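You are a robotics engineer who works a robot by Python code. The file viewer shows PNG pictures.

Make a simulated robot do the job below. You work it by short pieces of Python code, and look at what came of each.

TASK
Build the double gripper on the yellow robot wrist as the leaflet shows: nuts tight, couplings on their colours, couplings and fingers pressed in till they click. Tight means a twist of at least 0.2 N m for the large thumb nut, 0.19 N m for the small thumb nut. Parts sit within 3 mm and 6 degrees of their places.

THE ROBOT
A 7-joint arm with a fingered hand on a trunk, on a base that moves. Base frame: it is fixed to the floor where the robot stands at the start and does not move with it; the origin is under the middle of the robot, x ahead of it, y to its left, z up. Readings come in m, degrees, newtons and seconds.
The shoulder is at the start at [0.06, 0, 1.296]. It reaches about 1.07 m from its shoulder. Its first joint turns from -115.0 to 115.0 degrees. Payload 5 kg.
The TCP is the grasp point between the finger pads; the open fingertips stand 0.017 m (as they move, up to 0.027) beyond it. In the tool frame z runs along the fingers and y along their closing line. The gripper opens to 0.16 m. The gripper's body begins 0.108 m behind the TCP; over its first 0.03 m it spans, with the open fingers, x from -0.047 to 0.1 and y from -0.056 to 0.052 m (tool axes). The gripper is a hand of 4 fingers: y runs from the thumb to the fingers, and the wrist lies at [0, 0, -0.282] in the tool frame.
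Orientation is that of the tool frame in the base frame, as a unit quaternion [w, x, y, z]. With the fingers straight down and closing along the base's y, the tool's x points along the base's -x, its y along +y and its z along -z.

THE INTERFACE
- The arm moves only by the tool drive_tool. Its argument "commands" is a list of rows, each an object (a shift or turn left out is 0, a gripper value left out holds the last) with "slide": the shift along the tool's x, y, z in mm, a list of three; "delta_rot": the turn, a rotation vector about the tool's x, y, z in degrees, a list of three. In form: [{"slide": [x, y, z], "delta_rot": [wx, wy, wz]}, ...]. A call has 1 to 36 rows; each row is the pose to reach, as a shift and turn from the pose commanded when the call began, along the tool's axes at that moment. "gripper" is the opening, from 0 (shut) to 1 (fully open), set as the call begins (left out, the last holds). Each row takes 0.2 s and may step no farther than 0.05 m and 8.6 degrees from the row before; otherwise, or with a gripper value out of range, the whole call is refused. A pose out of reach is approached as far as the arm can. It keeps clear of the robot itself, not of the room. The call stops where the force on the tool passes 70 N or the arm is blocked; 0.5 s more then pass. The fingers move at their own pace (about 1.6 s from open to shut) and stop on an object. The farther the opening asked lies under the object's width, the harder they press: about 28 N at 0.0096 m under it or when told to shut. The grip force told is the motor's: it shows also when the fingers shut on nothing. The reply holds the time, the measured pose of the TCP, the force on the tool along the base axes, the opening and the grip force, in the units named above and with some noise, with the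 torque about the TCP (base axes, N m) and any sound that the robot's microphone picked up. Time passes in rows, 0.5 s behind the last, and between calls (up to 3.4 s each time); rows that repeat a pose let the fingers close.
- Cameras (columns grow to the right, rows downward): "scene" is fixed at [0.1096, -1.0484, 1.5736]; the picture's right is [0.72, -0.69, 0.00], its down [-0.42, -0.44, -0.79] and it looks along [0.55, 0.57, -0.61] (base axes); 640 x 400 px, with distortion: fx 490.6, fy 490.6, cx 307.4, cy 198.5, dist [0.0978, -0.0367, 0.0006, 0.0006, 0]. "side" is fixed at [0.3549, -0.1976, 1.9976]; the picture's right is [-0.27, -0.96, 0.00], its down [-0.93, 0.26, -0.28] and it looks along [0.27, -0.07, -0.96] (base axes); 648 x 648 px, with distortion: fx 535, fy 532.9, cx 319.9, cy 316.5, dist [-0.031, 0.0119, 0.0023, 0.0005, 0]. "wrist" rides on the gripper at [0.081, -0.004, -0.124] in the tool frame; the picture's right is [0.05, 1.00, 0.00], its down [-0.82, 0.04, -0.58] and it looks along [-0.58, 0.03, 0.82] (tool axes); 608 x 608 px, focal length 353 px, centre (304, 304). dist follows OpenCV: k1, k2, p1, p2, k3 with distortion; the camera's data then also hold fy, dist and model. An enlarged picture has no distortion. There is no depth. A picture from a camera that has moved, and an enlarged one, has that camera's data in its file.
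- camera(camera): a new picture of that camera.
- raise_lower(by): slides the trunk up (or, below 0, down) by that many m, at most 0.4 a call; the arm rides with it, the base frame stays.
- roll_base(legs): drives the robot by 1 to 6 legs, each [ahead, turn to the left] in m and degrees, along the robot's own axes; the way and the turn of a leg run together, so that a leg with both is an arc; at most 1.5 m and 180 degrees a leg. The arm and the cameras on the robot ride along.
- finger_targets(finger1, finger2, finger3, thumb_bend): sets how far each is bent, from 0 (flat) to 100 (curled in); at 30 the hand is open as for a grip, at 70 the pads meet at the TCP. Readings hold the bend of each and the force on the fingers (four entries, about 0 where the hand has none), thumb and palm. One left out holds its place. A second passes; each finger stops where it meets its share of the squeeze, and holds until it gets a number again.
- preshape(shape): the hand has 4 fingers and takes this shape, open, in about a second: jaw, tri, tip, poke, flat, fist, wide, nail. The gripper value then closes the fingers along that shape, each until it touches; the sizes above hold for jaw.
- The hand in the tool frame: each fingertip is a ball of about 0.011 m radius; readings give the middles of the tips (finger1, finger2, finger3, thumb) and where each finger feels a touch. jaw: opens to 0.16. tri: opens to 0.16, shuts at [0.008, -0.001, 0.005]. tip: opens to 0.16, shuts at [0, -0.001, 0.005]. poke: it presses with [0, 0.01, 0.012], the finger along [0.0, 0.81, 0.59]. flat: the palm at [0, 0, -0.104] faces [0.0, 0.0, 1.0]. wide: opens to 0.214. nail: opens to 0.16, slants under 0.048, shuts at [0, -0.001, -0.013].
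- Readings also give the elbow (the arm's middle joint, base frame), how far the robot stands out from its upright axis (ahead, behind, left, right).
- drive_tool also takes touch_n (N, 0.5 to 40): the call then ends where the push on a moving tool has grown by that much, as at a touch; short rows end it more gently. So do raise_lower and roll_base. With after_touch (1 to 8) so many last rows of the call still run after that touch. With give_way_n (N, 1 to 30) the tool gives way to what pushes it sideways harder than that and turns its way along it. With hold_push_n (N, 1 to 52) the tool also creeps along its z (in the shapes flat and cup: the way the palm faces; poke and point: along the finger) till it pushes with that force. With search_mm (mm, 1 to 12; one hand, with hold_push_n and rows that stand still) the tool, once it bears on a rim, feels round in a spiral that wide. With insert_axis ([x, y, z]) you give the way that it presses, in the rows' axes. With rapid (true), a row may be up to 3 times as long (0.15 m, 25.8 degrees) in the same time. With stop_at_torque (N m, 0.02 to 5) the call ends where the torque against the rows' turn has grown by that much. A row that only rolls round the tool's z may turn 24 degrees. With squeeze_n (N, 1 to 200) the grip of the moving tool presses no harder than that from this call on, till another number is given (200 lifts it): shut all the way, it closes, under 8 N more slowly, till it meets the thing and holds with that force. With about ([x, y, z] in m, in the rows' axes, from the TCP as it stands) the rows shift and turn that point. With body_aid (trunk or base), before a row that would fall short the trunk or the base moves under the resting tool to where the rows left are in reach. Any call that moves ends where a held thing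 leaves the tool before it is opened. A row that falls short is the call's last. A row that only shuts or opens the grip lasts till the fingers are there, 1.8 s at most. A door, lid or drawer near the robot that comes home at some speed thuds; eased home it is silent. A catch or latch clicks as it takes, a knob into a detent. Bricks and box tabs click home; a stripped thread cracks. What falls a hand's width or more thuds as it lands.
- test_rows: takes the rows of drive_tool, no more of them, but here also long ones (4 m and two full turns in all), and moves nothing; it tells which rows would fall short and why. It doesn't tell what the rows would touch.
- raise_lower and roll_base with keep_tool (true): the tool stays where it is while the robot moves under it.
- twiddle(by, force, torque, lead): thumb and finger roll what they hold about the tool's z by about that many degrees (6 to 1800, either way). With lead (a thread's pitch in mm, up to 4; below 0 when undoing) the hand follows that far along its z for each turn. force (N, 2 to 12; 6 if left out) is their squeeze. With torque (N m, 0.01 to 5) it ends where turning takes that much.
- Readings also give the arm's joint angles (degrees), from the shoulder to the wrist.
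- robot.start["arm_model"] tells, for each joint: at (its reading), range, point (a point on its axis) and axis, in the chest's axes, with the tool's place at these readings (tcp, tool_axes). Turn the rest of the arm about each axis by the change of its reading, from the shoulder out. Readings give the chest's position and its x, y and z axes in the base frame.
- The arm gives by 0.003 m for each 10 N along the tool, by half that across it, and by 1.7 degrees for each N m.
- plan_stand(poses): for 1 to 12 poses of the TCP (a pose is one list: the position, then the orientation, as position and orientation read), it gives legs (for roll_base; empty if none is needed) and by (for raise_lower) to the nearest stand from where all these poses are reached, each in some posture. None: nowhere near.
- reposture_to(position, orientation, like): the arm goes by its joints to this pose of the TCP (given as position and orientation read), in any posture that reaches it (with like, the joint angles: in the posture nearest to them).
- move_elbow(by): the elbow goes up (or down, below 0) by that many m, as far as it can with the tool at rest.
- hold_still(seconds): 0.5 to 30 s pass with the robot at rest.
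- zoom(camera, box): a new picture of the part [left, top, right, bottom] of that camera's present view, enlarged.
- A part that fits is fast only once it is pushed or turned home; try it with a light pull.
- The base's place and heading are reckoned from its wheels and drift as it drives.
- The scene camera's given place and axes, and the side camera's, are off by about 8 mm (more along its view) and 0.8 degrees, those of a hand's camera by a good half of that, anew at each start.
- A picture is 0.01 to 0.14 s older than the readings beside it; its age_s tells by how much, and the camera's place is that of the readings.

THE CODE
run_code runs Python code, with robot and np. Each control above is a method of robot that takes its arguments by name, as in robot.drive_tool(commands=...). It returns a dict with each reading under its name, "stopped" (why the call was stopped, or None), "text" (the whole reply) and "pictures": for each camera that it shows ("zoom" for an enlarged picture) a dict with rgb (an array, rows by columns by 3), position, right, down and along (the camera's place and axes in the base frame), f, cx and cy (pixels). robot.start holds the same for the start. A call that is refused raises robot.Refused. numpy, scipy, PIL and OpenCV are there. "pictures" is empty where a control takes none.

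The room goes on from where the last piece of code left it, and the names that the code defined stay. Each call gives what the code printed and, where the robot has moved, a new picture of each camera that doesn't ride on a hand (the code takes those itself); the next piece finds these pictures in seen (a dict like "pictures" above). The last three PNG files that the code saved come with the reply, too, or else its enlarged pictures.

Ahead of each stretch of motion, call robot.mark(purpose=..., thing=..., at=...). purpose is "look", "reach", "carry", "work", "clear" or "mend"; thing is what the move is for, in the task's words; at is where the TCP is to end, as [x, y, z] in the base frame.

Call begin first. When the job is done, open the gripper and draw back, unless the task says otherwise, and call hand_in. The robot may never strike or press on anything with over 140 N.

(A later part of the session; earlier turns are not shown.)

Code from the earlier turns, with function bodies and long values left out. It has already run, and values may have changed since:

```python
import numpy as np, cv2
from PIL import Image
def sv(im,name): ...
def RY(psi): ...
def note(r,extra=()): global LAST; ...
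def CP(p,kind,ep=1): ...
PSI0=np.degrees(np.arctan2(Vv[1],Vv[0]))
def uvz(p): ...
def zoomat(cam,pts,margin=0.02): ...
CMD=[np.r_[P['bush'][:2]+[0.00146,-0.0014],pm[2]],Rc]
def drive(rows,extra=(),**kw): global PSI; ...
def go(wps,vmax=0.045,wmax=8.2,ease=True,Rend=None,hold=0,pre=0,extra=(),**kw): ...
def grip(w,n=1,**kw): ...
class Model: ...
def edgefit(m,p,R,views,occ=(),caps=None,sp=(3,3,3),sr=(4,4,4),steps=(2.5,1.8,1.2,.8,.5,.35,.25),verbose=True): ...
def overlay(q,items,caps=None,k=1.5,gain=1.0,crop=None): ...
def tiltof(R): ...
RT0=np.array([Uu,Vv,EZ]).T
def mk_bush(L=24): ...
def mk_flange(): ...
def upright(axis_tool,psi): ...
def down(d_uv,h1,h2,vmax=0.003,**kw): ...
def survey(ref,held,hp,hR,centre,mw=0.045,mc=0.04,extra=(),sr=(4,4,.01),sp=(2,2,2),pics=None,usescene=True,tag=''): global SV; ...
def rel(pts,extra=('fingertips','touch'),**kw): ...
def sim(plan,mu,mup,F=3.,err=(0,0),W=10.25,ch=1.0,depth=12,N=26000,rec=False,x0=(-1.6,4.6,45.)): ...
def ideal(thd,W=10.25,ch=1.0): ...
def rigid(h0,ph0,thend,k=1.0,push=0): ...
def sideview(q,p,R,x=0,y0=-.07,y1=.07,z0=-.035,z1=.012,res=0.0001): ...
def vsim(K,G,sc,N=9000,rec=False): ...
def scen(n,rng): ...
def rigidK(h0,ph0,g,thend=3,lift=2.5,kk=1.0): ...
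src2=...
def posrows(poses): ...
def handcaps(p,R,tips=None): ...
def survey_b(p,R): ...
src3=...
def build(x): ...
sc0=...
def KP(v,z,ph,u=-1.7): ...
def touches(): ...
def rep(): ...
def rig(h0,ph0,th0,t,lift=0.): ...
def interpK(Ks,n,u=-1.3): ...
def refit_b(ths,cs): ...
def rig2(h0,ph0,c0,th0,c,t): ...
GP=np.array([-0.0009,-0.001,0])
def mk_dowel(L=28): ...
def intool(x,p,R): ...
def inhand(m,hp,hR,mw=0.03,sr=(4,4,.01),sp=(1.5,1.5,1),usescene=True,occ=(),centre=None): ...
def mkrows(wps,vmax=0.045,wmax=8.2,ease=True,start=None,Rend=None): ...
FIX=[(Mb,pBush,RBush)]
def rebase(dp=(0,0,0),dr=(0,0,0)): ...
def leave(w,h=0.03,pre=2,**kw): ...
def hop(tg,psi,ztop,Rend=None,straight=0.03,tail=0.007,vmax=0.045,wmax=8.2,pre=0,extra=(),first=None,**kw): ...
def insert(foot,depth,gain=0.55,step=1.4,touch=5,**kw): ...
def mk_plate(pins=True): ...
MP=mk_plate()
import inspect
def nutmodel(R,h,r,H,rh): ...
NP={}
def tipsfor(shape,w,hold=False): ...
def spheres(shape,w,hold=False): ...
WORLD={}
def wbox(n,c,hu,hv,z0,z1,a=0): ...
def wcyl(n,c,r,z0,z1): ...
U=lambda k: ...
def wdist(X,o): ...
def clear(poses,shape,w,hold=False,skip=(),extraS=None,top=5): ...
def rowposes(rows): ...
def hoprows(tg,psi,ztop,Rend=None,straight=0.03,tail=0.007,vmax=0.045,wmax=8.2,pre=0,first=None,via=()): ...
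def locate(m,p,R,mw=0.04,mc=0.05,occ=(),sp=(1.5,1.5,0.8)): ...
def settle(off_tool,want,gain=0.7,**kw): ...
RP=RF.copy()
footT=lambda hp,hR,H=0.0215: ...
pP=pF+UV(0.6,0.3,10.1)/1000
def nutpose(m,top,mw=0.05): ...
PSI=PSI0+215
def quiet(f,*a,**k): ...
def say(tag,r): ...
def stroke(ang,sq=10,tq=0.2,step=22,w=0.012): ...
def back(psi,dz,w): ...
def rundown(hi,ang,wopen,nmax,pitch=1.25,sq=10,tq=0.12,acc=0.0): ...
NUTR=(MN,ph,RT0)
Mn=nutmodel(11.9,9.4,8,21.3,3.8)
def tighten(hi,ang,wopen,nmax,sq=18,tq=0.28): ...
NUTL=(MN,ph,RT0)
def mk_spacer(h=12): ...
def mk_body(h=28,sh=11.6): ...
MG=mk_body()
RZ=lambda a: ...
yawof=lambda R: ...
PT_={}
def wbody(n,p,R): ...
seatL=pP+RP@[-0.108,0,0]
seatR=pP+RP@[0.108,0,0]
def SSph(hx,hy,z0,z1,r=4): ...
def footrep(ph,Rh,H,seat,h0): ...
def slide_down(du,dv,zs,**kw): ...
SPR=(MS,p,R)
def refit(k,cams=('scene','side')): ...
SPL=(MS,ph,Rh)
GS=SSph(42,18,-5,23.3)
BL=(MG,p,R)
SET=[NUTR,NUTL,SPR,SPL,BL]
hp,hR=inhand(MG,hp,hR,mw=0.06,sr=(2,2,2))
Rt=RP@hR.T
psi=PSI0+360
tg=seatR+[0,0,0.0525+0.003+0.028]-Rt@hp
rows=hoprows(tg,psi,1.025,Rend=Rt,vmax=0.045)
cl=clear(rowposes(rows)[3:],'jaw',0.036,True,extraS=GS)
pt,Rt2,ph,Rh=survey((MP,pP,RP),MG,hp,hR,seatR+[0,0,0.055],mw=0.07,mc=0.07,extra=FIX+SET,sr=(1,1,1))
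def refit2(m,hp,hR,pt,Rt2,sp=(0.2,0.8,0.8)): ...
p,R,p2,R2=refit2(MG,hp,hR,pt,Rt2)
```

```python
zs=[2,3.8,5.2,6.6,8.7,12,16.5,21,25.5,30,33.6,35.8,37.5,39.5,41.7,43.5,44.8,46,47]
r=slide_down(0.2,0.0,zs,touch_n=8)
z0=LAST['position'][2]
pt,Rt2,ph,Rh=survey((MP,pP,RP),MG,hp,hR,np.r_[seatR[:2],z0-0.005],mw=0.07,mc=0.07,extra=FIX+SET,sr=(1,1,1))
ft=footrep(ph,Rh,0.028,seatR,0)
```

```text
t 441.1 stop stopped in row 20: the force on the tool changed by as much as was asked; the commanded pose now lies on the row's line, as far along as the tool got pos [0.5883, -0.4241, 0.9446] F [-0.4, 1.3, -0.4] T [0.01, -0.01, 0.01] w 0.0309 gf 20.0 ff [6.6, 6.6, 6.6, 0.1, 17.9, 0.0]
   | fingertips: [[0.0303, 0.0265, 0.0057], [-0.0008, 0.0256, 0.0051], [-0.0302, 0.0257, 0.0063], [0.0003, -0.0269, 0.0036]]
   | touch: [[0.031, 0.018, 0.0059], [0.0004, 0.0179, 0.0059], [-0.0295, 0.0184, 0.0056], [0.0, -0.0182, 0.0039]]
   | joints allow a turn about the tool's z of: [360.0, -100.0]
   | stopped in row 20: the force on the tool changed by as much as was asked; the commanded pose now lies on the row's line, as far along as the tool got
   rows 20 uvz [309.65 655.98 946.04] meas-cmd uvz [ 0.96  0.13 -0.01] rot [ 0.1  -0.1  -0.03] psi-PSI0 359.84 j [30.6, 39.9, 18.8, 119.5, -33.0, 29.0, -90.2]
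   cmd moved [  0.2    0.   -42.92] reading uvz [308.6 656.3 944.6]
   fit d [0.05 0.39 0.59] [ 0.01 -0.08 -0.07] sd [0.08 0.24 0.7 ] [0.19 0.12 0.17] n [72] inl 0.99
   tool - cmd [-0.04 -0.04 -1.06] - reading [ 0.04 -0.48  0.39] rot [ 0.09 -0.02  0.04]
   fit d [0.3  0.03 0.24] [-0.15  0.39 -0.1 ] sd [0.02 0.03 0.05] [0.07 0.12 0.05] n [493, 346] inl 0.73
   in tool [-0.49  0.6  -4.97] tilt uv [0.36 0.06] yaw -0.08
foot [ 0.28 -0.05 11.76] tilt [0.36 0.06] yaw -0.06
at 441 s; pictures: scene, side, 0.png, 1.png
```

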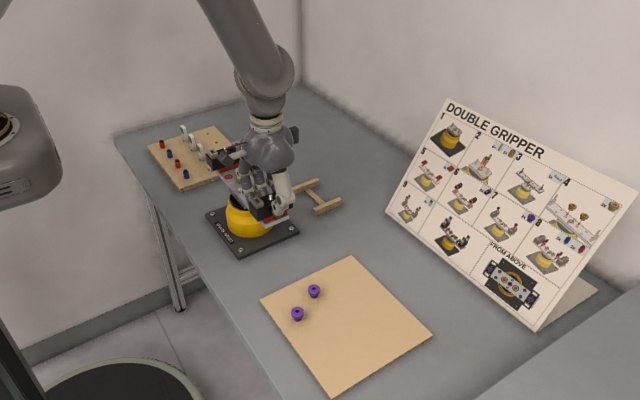

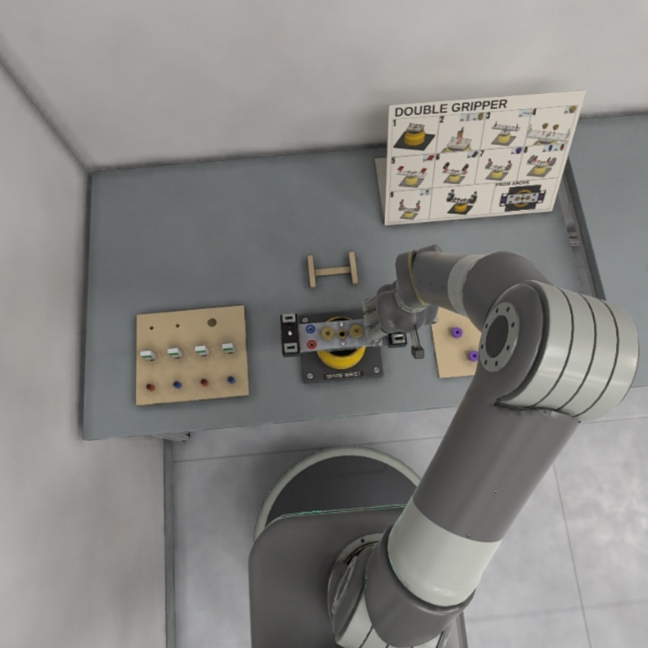

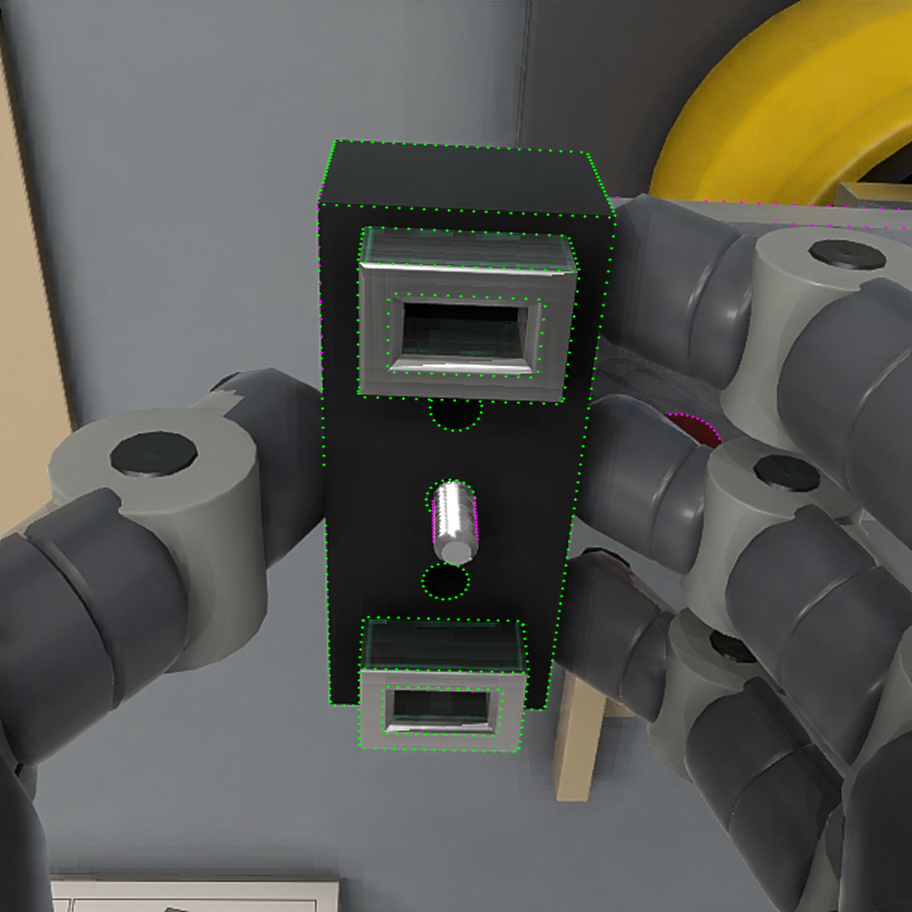

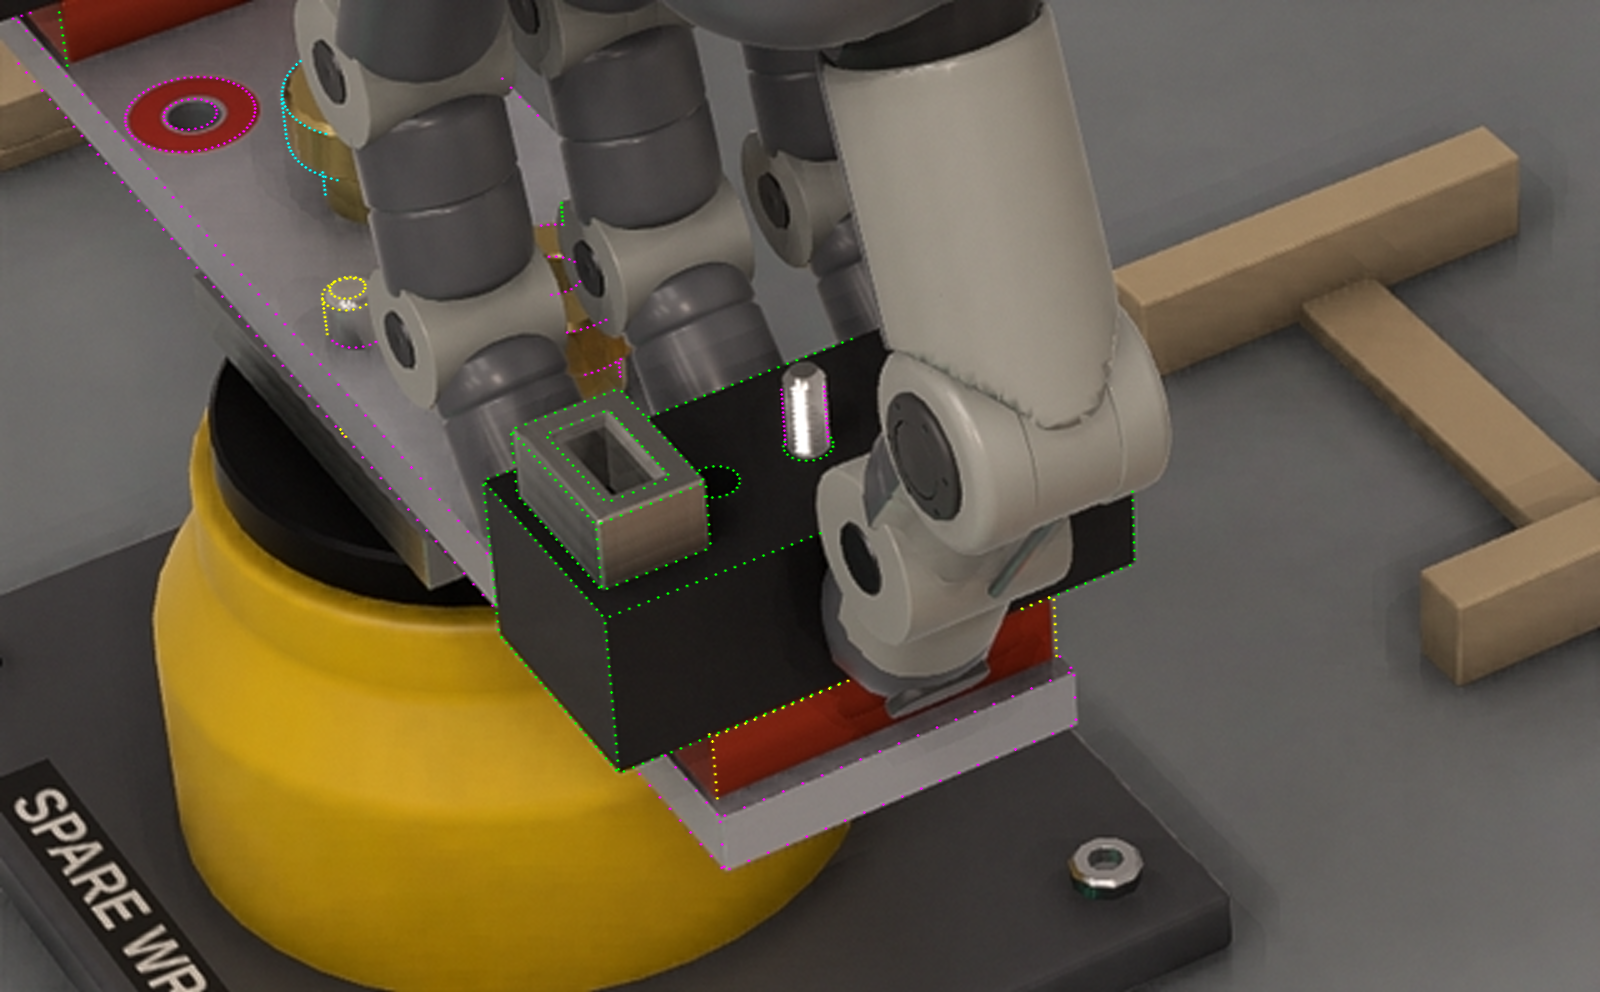

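```python
for n in('KP','OFF','KK','Ks'):
    print(n,str(globals()[n])[:1200])
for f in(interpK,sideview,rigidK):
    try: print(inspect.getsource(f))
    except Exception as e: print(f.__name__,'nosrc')
print(src2[:200] if isinstance(src2,str) else type(src2))
import os;print([x for x in os.listdir('.')][:60])
```

```text
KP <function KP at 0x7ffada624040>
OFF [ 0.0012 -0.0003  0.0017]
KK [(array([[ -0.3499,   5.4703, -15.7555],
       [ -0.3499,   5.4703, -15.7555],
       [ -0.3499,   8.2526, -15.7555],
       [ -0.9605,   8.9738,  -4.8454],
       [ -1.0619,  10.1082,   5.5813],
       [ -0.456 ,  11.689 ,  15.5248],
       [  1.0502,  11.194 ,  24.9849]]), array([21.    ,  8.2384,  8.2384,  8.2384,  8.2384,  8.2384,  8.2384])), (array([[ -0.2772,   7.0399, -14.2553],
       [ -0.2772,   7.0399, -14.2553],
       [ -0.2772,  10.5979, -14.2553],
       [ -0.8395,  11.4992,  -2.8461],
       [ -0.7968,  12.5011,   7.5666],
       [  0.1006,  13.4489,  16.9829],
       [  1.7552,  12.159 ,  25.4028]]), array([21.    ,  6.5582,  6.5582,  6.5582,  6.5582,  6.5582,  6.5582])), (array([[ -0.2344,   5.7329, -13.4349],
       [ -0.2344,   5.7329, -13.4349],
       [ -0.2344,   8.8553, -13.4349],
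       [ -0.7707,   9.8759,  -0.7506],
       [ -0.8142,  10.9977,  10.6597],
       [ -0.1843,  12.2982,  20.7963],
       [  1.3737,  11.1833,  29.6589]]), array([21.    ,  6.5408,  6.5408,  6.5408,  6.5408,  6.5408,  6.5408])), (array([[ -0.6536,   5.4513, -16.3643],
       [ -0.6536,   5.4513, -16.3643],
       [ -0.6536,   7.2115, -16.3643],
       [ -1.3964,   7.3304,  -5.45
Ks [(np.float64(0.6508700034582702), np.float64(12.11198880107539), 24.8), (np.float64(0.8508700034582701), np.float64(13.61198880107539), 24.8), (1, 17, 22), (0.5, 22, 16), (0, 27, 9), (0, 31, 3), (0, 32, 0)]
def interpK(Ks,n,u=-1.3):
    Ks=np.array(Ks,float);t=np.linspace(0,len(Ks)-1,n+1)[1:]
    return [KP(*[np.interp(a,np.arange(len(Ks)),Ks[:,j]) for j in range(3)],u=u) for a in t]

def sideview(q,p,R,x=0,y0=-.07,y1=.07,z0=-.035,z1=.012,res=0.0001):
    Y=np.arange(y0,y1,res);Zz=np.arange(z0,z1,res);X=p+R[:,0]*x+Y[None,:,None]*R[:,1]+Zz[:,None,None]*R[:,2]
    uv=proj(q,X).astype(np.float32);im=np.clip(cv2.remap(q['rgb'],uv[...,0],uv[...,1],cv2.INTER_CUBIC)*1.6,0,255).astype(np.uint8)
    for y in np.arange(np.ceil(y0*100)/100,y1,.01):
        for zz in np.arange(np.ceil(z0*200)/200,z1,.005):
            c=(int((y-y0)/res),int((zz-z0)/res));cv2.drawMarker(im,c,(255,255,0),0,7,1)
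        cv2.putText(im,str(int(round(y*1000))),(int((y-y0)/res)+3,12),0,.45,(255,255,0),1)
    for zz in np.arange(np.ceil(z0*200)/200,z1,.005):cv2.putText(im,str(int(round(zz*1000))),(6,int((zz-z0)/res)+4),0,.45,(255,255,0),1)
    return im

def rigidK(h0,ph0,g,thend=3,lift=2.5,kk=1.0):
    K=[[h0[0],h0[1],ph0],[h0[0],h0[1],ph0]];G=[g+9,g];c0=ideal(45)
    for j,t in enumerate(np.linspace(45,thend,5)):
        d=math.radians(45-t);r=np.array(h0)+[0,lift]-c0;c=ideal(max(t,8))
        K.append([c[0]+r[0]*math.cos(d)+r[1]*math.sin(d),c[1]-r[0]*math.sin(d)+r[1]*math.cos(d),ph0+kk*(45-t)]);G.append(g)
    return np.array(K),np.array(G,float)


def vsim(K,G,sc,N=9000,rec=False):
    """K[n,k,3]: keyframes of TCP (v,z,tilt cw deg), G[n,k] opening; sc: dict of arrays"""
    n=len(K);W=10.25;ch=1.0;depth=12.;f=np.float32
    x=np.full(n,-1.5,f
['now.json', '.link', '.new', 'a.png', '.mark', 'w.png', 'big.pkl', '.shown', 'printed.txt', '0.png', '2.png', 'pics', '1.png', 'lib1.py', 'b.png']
at 441 s; pictures: none, as the robot has not moved
```

```python
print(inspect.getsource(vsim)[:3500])
print(sorted(os.listdir('pics'))[:400:8],len(os.listdir('pics')))
```

```text
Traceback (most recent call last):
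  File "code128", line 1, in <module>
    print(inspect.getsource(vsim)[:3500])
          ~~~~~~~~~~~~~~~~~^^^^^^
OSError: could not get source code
at 441 s; pictures: none, as the robot has not moved
```

```python
for n in('src','src2','src3'):
    s=globals()[n];print(n,type(s),len(s) if isinstance(s,str) else '')
    if isinstance(s,str):
        for l in s.split('\n'):
            if 'nail' in l.lower() or 'ball' in l.lower(): print('   ',l[:260])
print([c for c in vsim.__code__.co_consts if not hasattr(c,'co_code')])
print(len(os.listdir('pics')),sorted(os.listdir('pics'))[:5],sorted(os.listdir('pics'))[-5:])
```

```text
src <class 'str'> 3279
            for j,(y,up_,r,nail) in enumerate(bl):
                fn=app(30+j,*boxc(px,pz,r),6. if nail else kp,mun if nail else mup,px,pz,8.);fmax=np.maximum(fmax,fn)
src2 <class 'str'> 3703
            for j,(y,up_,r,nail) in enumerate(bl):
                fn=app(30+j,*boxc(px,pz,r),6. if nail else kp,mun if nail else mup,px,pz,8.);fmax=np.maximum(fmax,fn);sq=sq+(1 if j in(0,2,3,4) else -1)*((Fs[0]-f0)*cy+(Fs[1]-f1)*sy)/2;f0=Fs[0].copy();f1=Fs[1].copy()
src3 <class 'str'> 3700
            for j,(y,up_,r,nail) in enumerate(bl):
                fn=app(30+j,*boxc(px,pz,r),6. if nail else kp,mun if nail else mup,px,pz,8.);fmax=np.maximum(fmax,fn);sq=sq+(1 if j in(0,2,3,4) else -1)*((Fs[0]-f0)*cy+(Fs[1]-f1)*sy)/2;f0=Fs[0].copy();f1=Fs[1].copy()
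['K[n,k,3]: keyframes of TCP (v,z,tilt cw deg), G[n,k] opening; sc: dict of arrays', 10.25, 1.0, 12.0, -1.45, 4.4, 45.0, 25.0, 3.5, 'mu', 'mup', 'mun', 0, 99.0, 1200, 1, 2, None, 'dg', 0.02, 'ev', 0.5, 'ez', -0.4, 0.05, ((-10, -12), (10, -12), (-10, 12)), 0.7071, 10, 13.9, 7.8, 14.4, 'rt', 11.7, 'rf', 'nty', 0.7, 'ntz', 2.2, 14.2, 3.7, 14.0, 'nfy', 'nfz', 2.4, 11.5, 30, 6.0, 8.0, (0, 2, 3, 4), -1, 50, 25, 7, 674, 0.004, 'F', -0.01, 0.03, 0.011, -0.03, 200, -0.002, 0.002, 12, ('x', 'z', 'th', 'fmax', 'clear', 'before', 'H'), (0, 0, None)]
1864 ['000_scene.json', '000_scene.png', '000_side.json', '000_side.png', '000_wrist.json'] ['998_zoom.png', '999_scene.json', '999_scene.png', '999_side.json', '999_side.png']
at 441 s; pictures: none, as the robot has not moved
```

```python
for l in src3.split('\n'):
    if 'bl=' in l or 'bl =' in l or 'nty' in l: print(l)
print(sc0 if len(str(sc0))<1500 else {k:np.mean(v) for k,v in sc0.items()})
import json,glob
fs=sorted(glob.glob('pics/*_zoom.png'),key=lambda s:int(os.path.basename(s).split('_')[0]))
print(len(fs),json.load(open(fs[-1][:-4]+'.json')))
sel=[f for f in fs if int(os.path.basename(f).split('_')[0])<720][-90:]
print([os.path.basename(f)[:4] for f in sel][::10])
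T=[cv2.putText(cv2.resize(np.array(Image.open(f).convert('RGB')),(150,130)),os.path.basename(f)[:4],(2,14),0,.5,(255,255,0),1) for f in sel]
while len(T)%10:T.append(T[0]*0)
sv(np.vstack([np.hstack(T[i:i+10]) for i in range(0,len(T),10)]),'0.png')
```

```text
bl=[(yt,14.4,sc['rt'],0),(yf,11.7,sc['rf'],0),(yt+sc['nty']-.7,14.4-sc['ntz'],.7,1),(yt+sc['nty']-2.2,14.2-sc['ntz'],.7,1),(yt+sc['nty']-3.7,14.0-sc['ntz'],.7,1),(yf-sc['nfy']+.7,11.7-sc['nfz'],.7,1),(yf-sc['nfy']+2.4,11.5-sc['nfz'],.7,1)]
    return dict(mu=U(.15,.8),mup=U(.7,1.4),mun=U(.2,1.),ev=U(-.8,.8),ez=U(-.7,.7),dg=U(-.8,.8),rt=U(11.3,12.6),rf=U(9.3,10.5),nty=U(8,9.3),ntz=U(10.3,12.5),nfy=U(6.3,7.5),nfz=U(9,10.3))
{'mu': np.float64(0.510396542666301), 'mup': np.float64(1.0341872195644604), 'mun': np.float64(0.6462423673337913), 'ev': np.float64(-0.023011269130942057), 'ez': np.float64(-0.015366776393958347), 'dg': np.float64(0.17614746840762407), 'rt': np.float64(11.926991854908106), 'rf': np.float64(9.923177272534094), 'nty': np.float64(8.60635453743428), 'ntz': np.float64(11.682154287672654), 'nfy': np.float64(6.914847951455452), 'nfz': np.float64(9.52490281023395), 'F': np.float64(6.336146053021592)}
260 {'position': [0.1096, -1.0484, 1.5736], 'right': [0.7224, -0.6915, 0.0], 'down': [-0.4218, -0.4407, -0.7924], 'along': [0.5479, 0.5724, -0.61], 'f': 2867.4, 'cx': 537.7, 'cy': 172.1, 'age_s': 0.1}
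['252_', '291_', '330_', '369_', '408_', '435_', '464_', '514_', '646_']
at 441 s; pictures: 0.png
```

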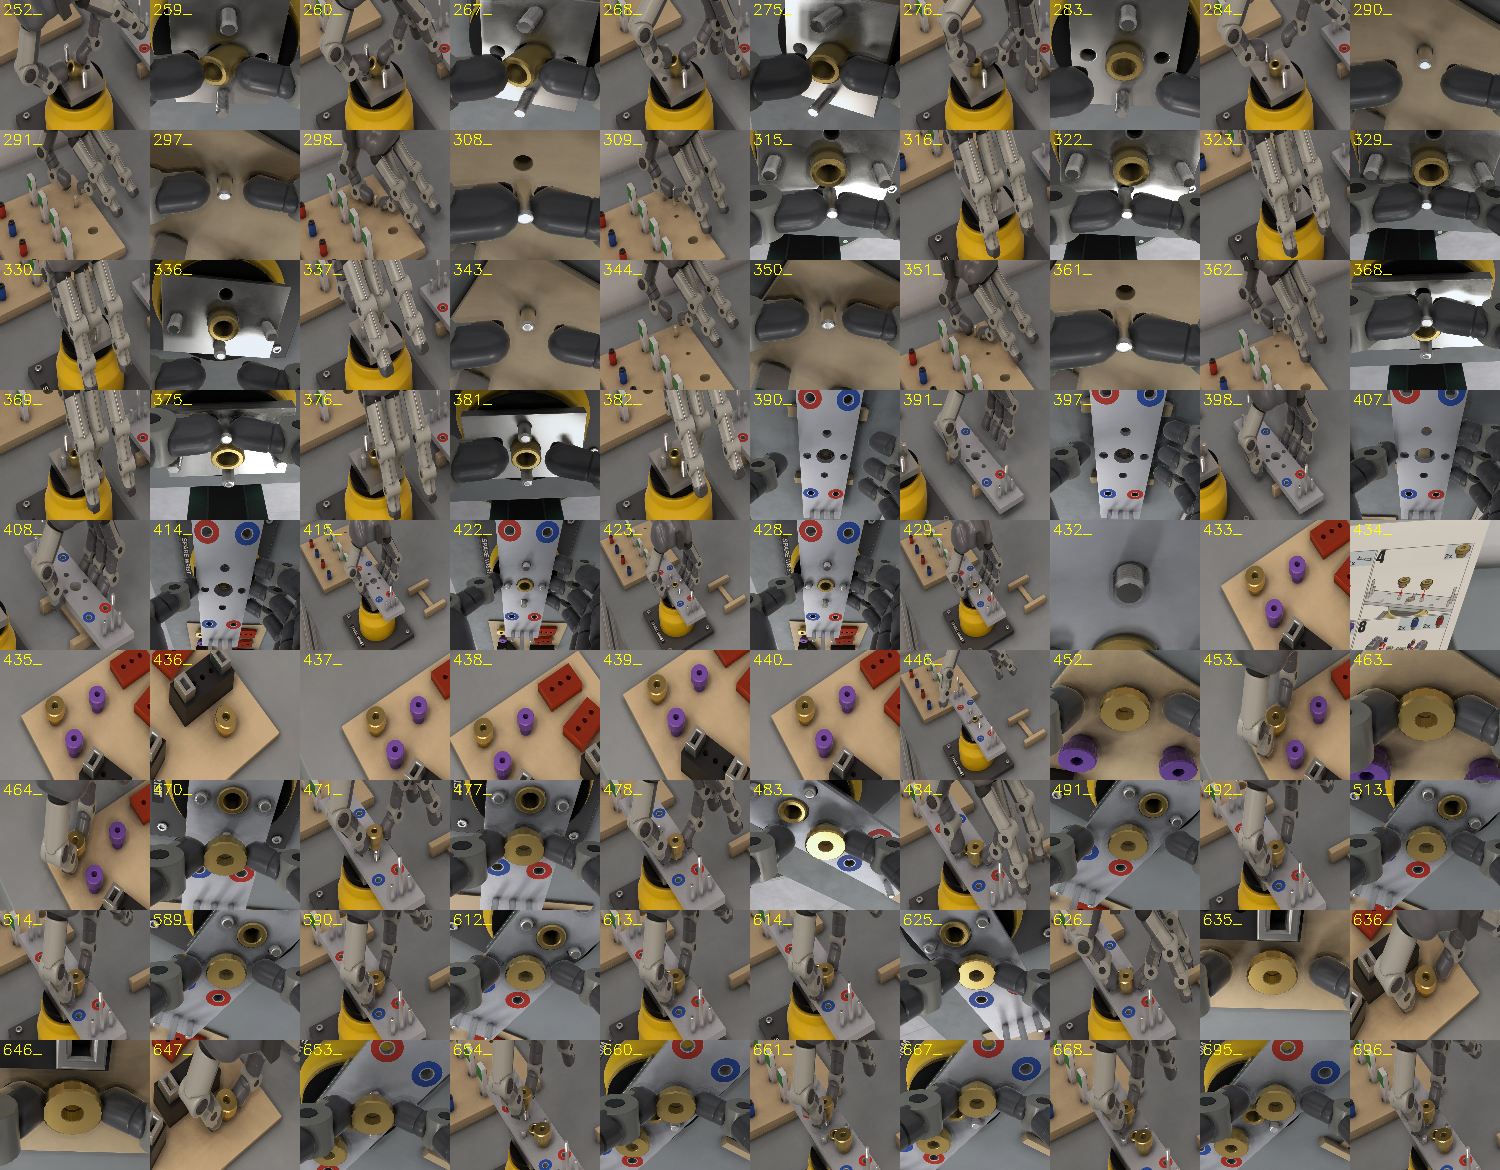

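```python
robot.mark(purpose='clear',thing='gripper body',at=[float(x) for x in CMD[0]+[0,0,0.05]])
r=go([(CMD[0]+[0,0,0.05],PSI)],vmax=0.02,pre=1,gripper=0.052/0.16,Rend=RY(PSI),extra=('touch',))
vc=CP(zoomat('scene',[seatR+[0,0,0.03]],0.07),'scene')
p,R=edgefit(MG,seatR+[0,0,0.0395],RP,[vc],[(MP,pP,RP)],handcaps(*CMD),sp=(.6,.6,1),sr=(1.5,1.5,1.5));footrep(p,R,0.028,seatR,0);BR=(MG,p,R);SET=[NUTR,NUTL,SPR,SPL,BL,BR];wbody('bR',p,R)
sv(overlay(vc,[BR,SPR,(MP,pP,RP)],handcaps(*CMD),k=2),'0.png')
for k in('n1','n2'):
    vc=CP(zoomat('scene',[NP[k]],0.03),'scene');p,R=edgefit(Mn,NP[k],RT0,[vc],sp=(1,1,0.1),sr=(.01,.01,.01),steps=(1.5,1,.6,.4));print(k,uvz(p-NP[k])*1000)
psi=PSI0+412;tg=np.r_[NP['n1'][:2],0.8120]-RY(psi)@GP
robot.mark(purpose='reach',thing='small thumb nut',at=[float(x) for x in tg])
note(robot.preshape(shape='nail'),('fingertips',))
rows=hoprows(tg,psi,1.003)
print(len(rows),clear(rowposes(rows),'nail',0.036,skip=['n1'],top=7),clear(rowposes(rows)[:12],'tip',0.16,top=3),clear([(tg,RY(psi))],'nail',0.024,True,skip=['n1']))
print(robot.test_rows(commands=rows)['text'])
```

```text
t 443.6 stop None pos [0.5879, -0.4248, 0.9922] F [-0.3, 0.2, -0.3] T [-0.01, 0.01, 0.02] w 0.051 gf 0.0 ff [0.1, 0.0, 0.1, 0.0, 0.0, 0.0]
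   | joints allow a turn about the tool's z of: [360.0, -100.0]
   rows 7 uvz [310.47 655.72 993.56] meas-cmd uvz [ 1.77 -0.12 -2.49] rot [-0.12  0.38 -0.08] psi-PSI0 359.79 j [32.4, 33.6, 21.5, 120.5, -32.1, 34.9, -93.3]
   fit d [-0.25  0.4  -0.21] [-0.01 -0.19 -0.1 ] sd [0.42 0.21 0.38] [0.12 0.22 0.14] n [433] inl 0.88
foot [-0.15  0.4  11.29] tilt [-0.19  0.01] yaw -0.1
   fit d [ 0.13 -0.07  0.  ] [ 0.  0. -0.] sd [0.1  0.08 0.1 ] [0.01 0.01 0.01] n [176] inl 0.78
n1 [ 0.1287 -0.0739  0.0016]
   fit d [ 0.14 -0.11  0.  ] [0. 0. 0.] sd [0.1  0.07 0.1 ] [0.01 0.01 0.01] n [176] inl 0.77
n2 [ 0.1388 -0.1064  0.0021]
t 444.5 stop None pos [0.588, -0.4248, 0.9919] F [-0.7, -0.6, -0.4] T [-0.04, 0.05, 0.01] w 0.1595 gf 0.1 ff [0.0, 0.1, 0.0, 0.0, 0.0, 0.0]
   | fingertips: [[0.0299, 0.116, -0.0081], [0.0007, 0.0894, 0.0069], [-0.0298, 0.1196, -0.0106], [0.0005, -0.0899, 0.0053]]
16 [('tray', (5.0, 'th0', 48)), ('table', (10.0, 'th0', 48)), ('bRsN', (32.8, 'f30', 20)), ('n2', (35.2, 'f20', 40)), ('bR', (36.2, 'f30', 22)), ('endstud+1', (38.1, 'f20', 5)), ('bRsF', (41.5, 'f20', 0))] [('bRsN', (23.4, 'f20', 11)), ('bR', (34.7, 'f20', 11)), ('endstud+1', (35.7, 'f20', 11))] [('tray', (-10.2, 'f10', 0)), ('table', (-5.2, 'f10', 0)), ('n2', (35.0, 'f20', 0)), ('plate', (58.0, 'f32', 0)), ('spR', (65.5, 'f32', 0))]
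every row is in reach
fingertips at the last pose, as now bent (base frame): [[0.461, -0.511, 0.817], [0.501, -0.511, 0.802], [0.503, -0.469, 0.82], [0.619, -0.646, 0.804]]
at 445 s; pictures: scene, side, 0.png
```

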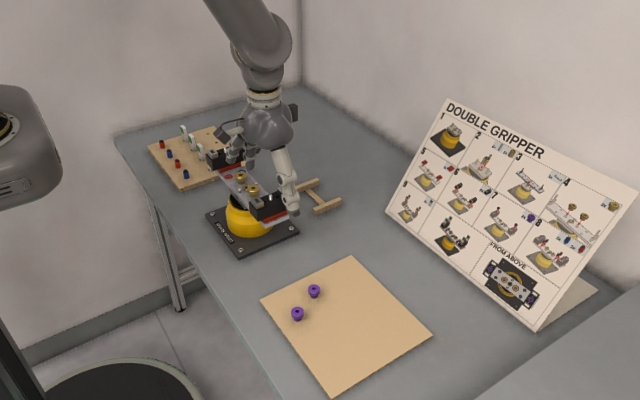

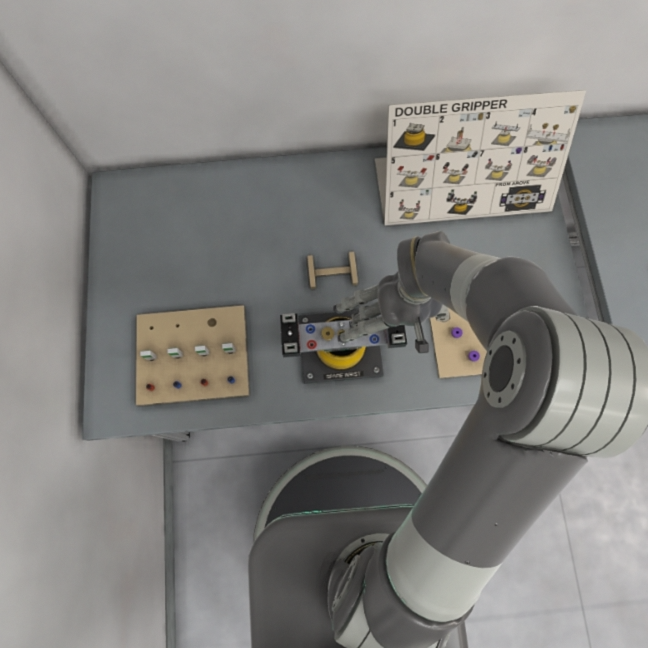

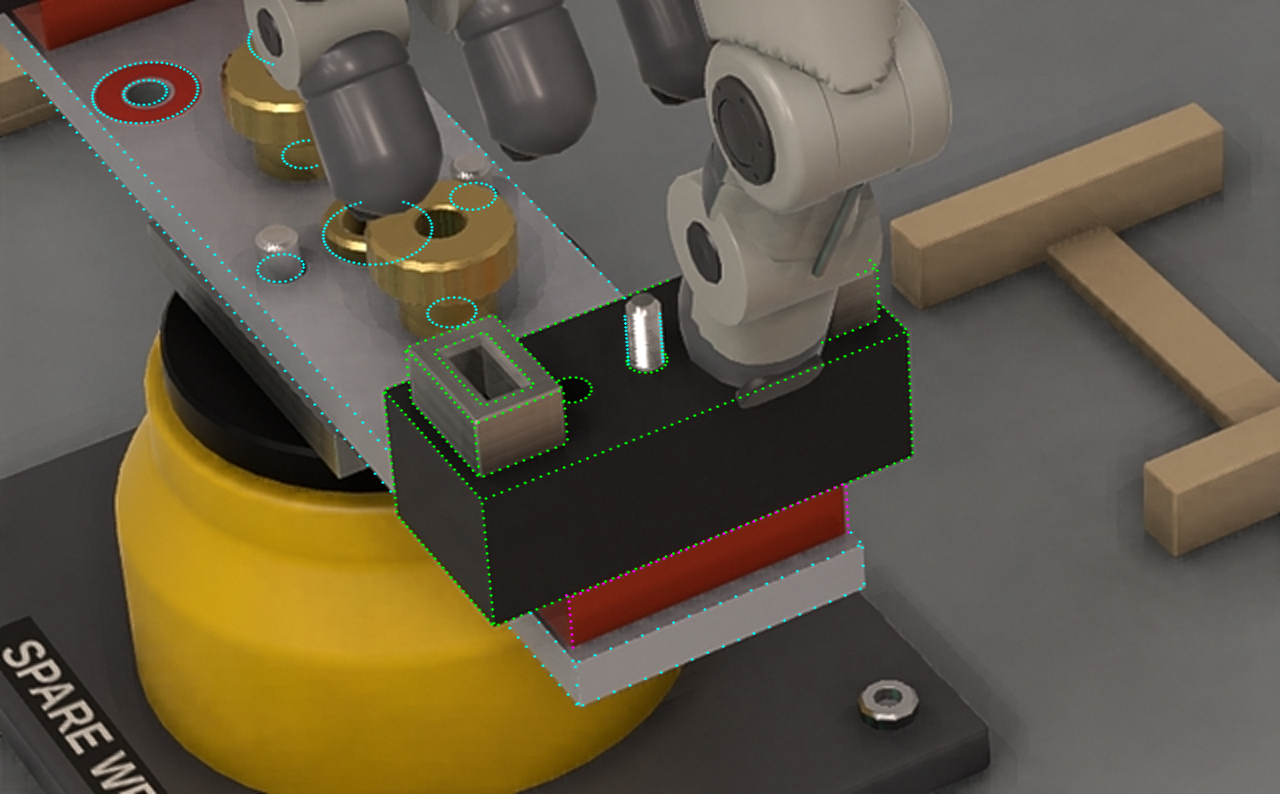

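```python
tg=np.r_[NP['n1'][:2],0.8130]-RY(psi)@GP
rows=hoprows(tg,psi,1.003)
r=drive(rows,('fingertips','touch'),gripper=0.036/0.16)
pt2,Rt2=locate(Mn,NP['n1']-[0,0,0.0005],RT0)
```

```text
t 448.2 stop None pos [0.5613, -0.579, 0.8103] F [-0.4, 0.4, -0.2] T [0.03, -0.02, -0.02] w 0.0363 gf 0.1 ff [0.0, 0.1, 0.1, 0.0, 0.0, 0.1]
   | fingertips: [[0.03, 0.1226, -0.0126], [-0.0003, 0.0283, -0.012], [-0.0295, 0.1214, -0.0113], [0.0005, -0.0309, -0.0137]]
   | joints allow a turn about the tool's z of: [360.0, -40.0]
   rows 16 uvz [466.43 656.95 810.8 ] meas-cmd uvz [ 0.67 -0.07 -2.2 ] rot [-0.14  0.01  0.02] psi-PSI0 412.02 j [46.3, 62.6, 19.1, 101.5, -52.8, 28.0, -143.9]
   fit d [-0.64  0.14  1.75] [0.08 0.14 0.  ] sd [0.13 0.09 0.23] [0.16 0.17 0.2 ] n [163] inl 0.46
   part in tool [ -1.13  -0.17 -16.1 ] tool-cmd [ 0.73  0.45 -2.6 ]
at 448 s; pictures: scene, side, 0.png, 1.png
```

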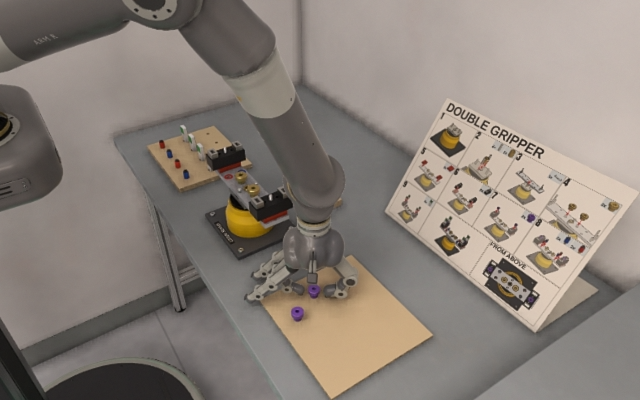

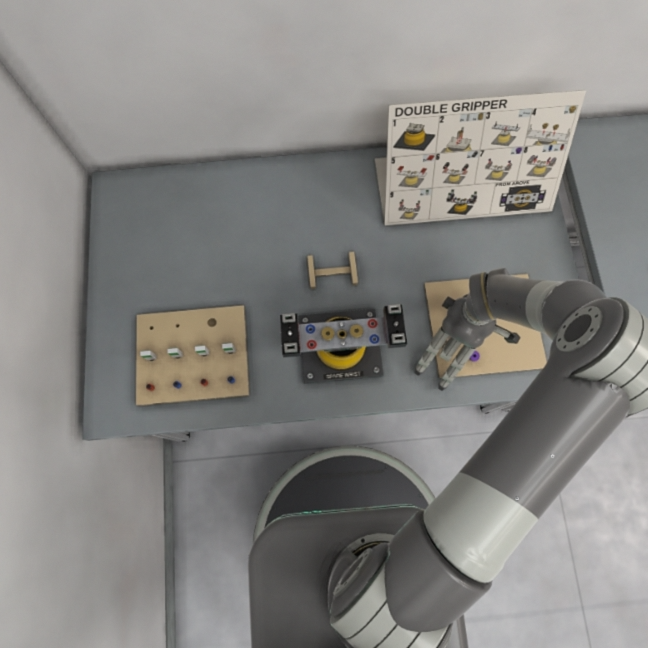

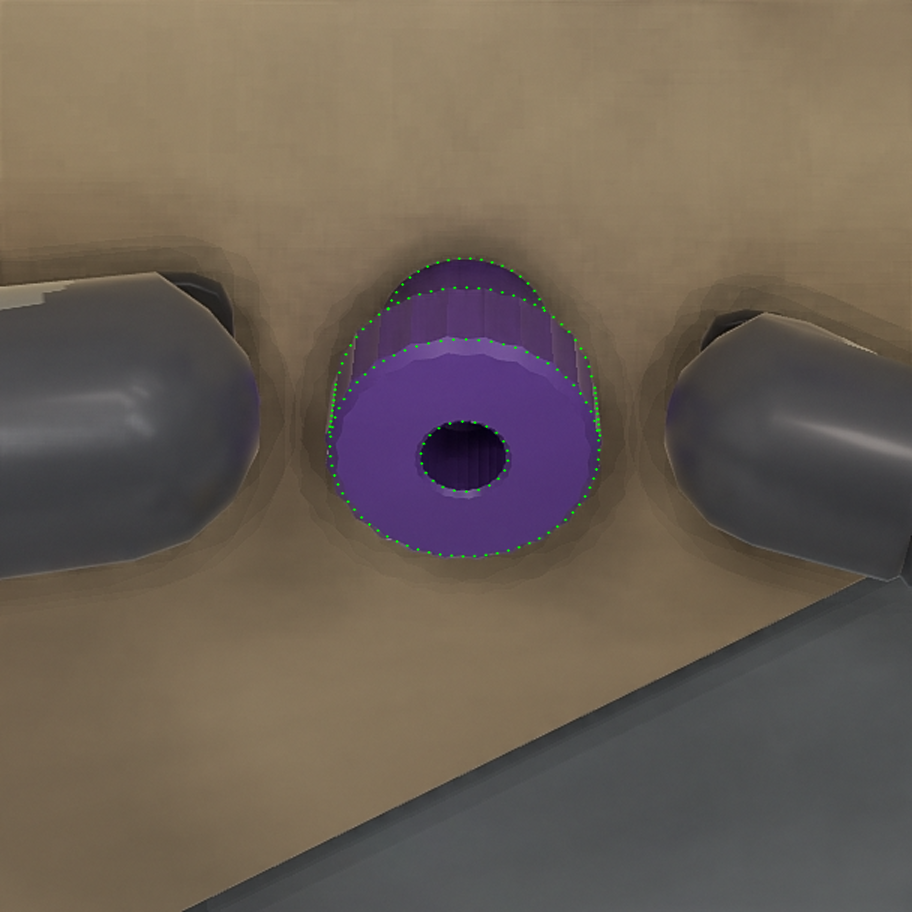

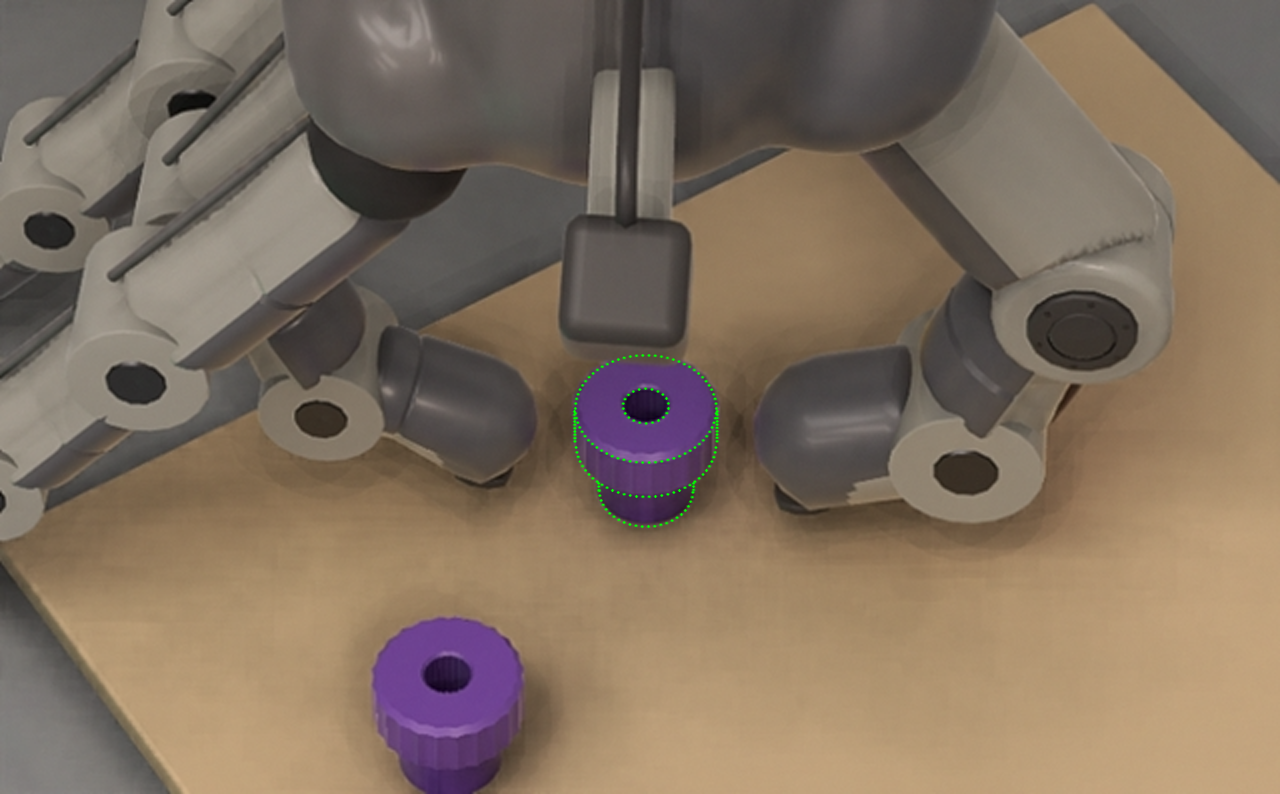

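```python
rebase((0.7,0.1,-2.0))
r=grip(0.010,squeeze_n=10)
topR=seatR+[0,0,0.0524];topL=seatL+[0,0,0.0524]
robot.mark(purpose='carry',thing='small thumb nut',at=[float(x) for x in topR-[0,0,0.003]])
r=rel([(0,0,5),(0,0,16),(0,0,32)])
hp=np.array([-1.1,-0.2,-16.1])/1000;hR=CMD[1].T@RT0
hp,hR=inhand(Mn,hp,hR,mw=0.035,centre=hp+[0,0,0.008])
```

```text
t 449.5 stop None pos [0.5615, -0.5789, 0.8102] F [0.4, 0.6, 0.4] T [0.0, 0.01, -0.03] w 0.0186 gf 10.4 ff [0.1, 7.5, 0.2, 0.0, 7.4, 0.0]
   | mean force: [0.07, 0.08, -0.11]
   | fingertips: [[0.0302, 0.1089, -0.0031], [-0.0003, 0.0178, -0.0115], [-0.0299, 0.1065, 0.0006], [0.0003, -0.0226, -0.015]]
   | touch: [-, [0.0009, 0.0094, -0.0117], -, [-0.0002, -0.0114, -0.0148]]
   | joints allow a turn about the tool's z of: [360.0, -40.0]
   rows 1 uvz [466.29 657.11 810.6 ] meas-cmd uvz [-0.17 -0.01 -0.4 ] rot [-0.13  0.01  0.03] psi-PSI0 412.03 j [46.3, 62.6, 19.1, 101.5, -52.8, 28.0, -143.9]
t 450.6 stop None pos [0.5588, -0.5794, 0.8441] F [0.9, 0.4, 0.5] T [-0.01, 0.01, -0.02] w 0.018 gf 10.4 ff [0.1, 8.7, 0.0, 0.0, 8.7, 0.0]
   | fingertips: [[0.0296, 0.095, 0.0034], [-0.0003, 0.0178, -0.0115], [-0.0305, 0.1025, 0.002], [0.0002, -0.0217, -0.0142]]
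   | touch: [-, [0.0003, 0.0114, -0.011], -, [0.0002, -0.0118, -0.0147]]
   | joints allow a turn about the tool's z of: [360.0, -30.0]
   rows 3 uvz [466.96 656.15 844.03] meas-cmd uvz [ 0.5  -0.97  1.03] rot [-0.08 -0.    0.1 ] psi-PSI0 412.1 j [48.0, 58.4, 21.0, 104.0, -52.0, 30.3, -145.9]
   cmd moved [-0. -0. 32.] reading uvz [466.7 655.9 844.1]
   fit d [0.45 0.1  0.87] [ 1.26 -0.49 -0.  ] sd [0.15 0.11 0.27] [0.32 0.29 0.01] n [108] inl 0.5
   fit d [ 0.64 -0.01 -0.54] [0. 0. 0.] sd [0.67 0.42 0.86] [0.01 0.01 0.01] n [120] inl 0.79
   fit d [0.47 0.11 0.86] [0.14 0.07 0.  ] sd [0.13 0.09 0.21] [0.27 0.24 0.01] n [108, 121] inl 0.67
   fit d [-0.01  0.01 -0.02] [ 0.  0. -0.] sd [0.66 0.42 0.87] [0.01 0.01 0.01] n [121] inl 0.8
   fit d [0.47 0.11 0.86] [0. 0. 0.] sd [0.13 0.09 0.21] [0.27 0.24 0.01] n [108, 121] inl 0.67
   in tool [ -0.79  -0.55 -16.97] axis in tool deg [0.54 1.36] tilt uv [-0.42 -1.32]
at 451 s; pictures: scene, side, 0.png, 1.png
```

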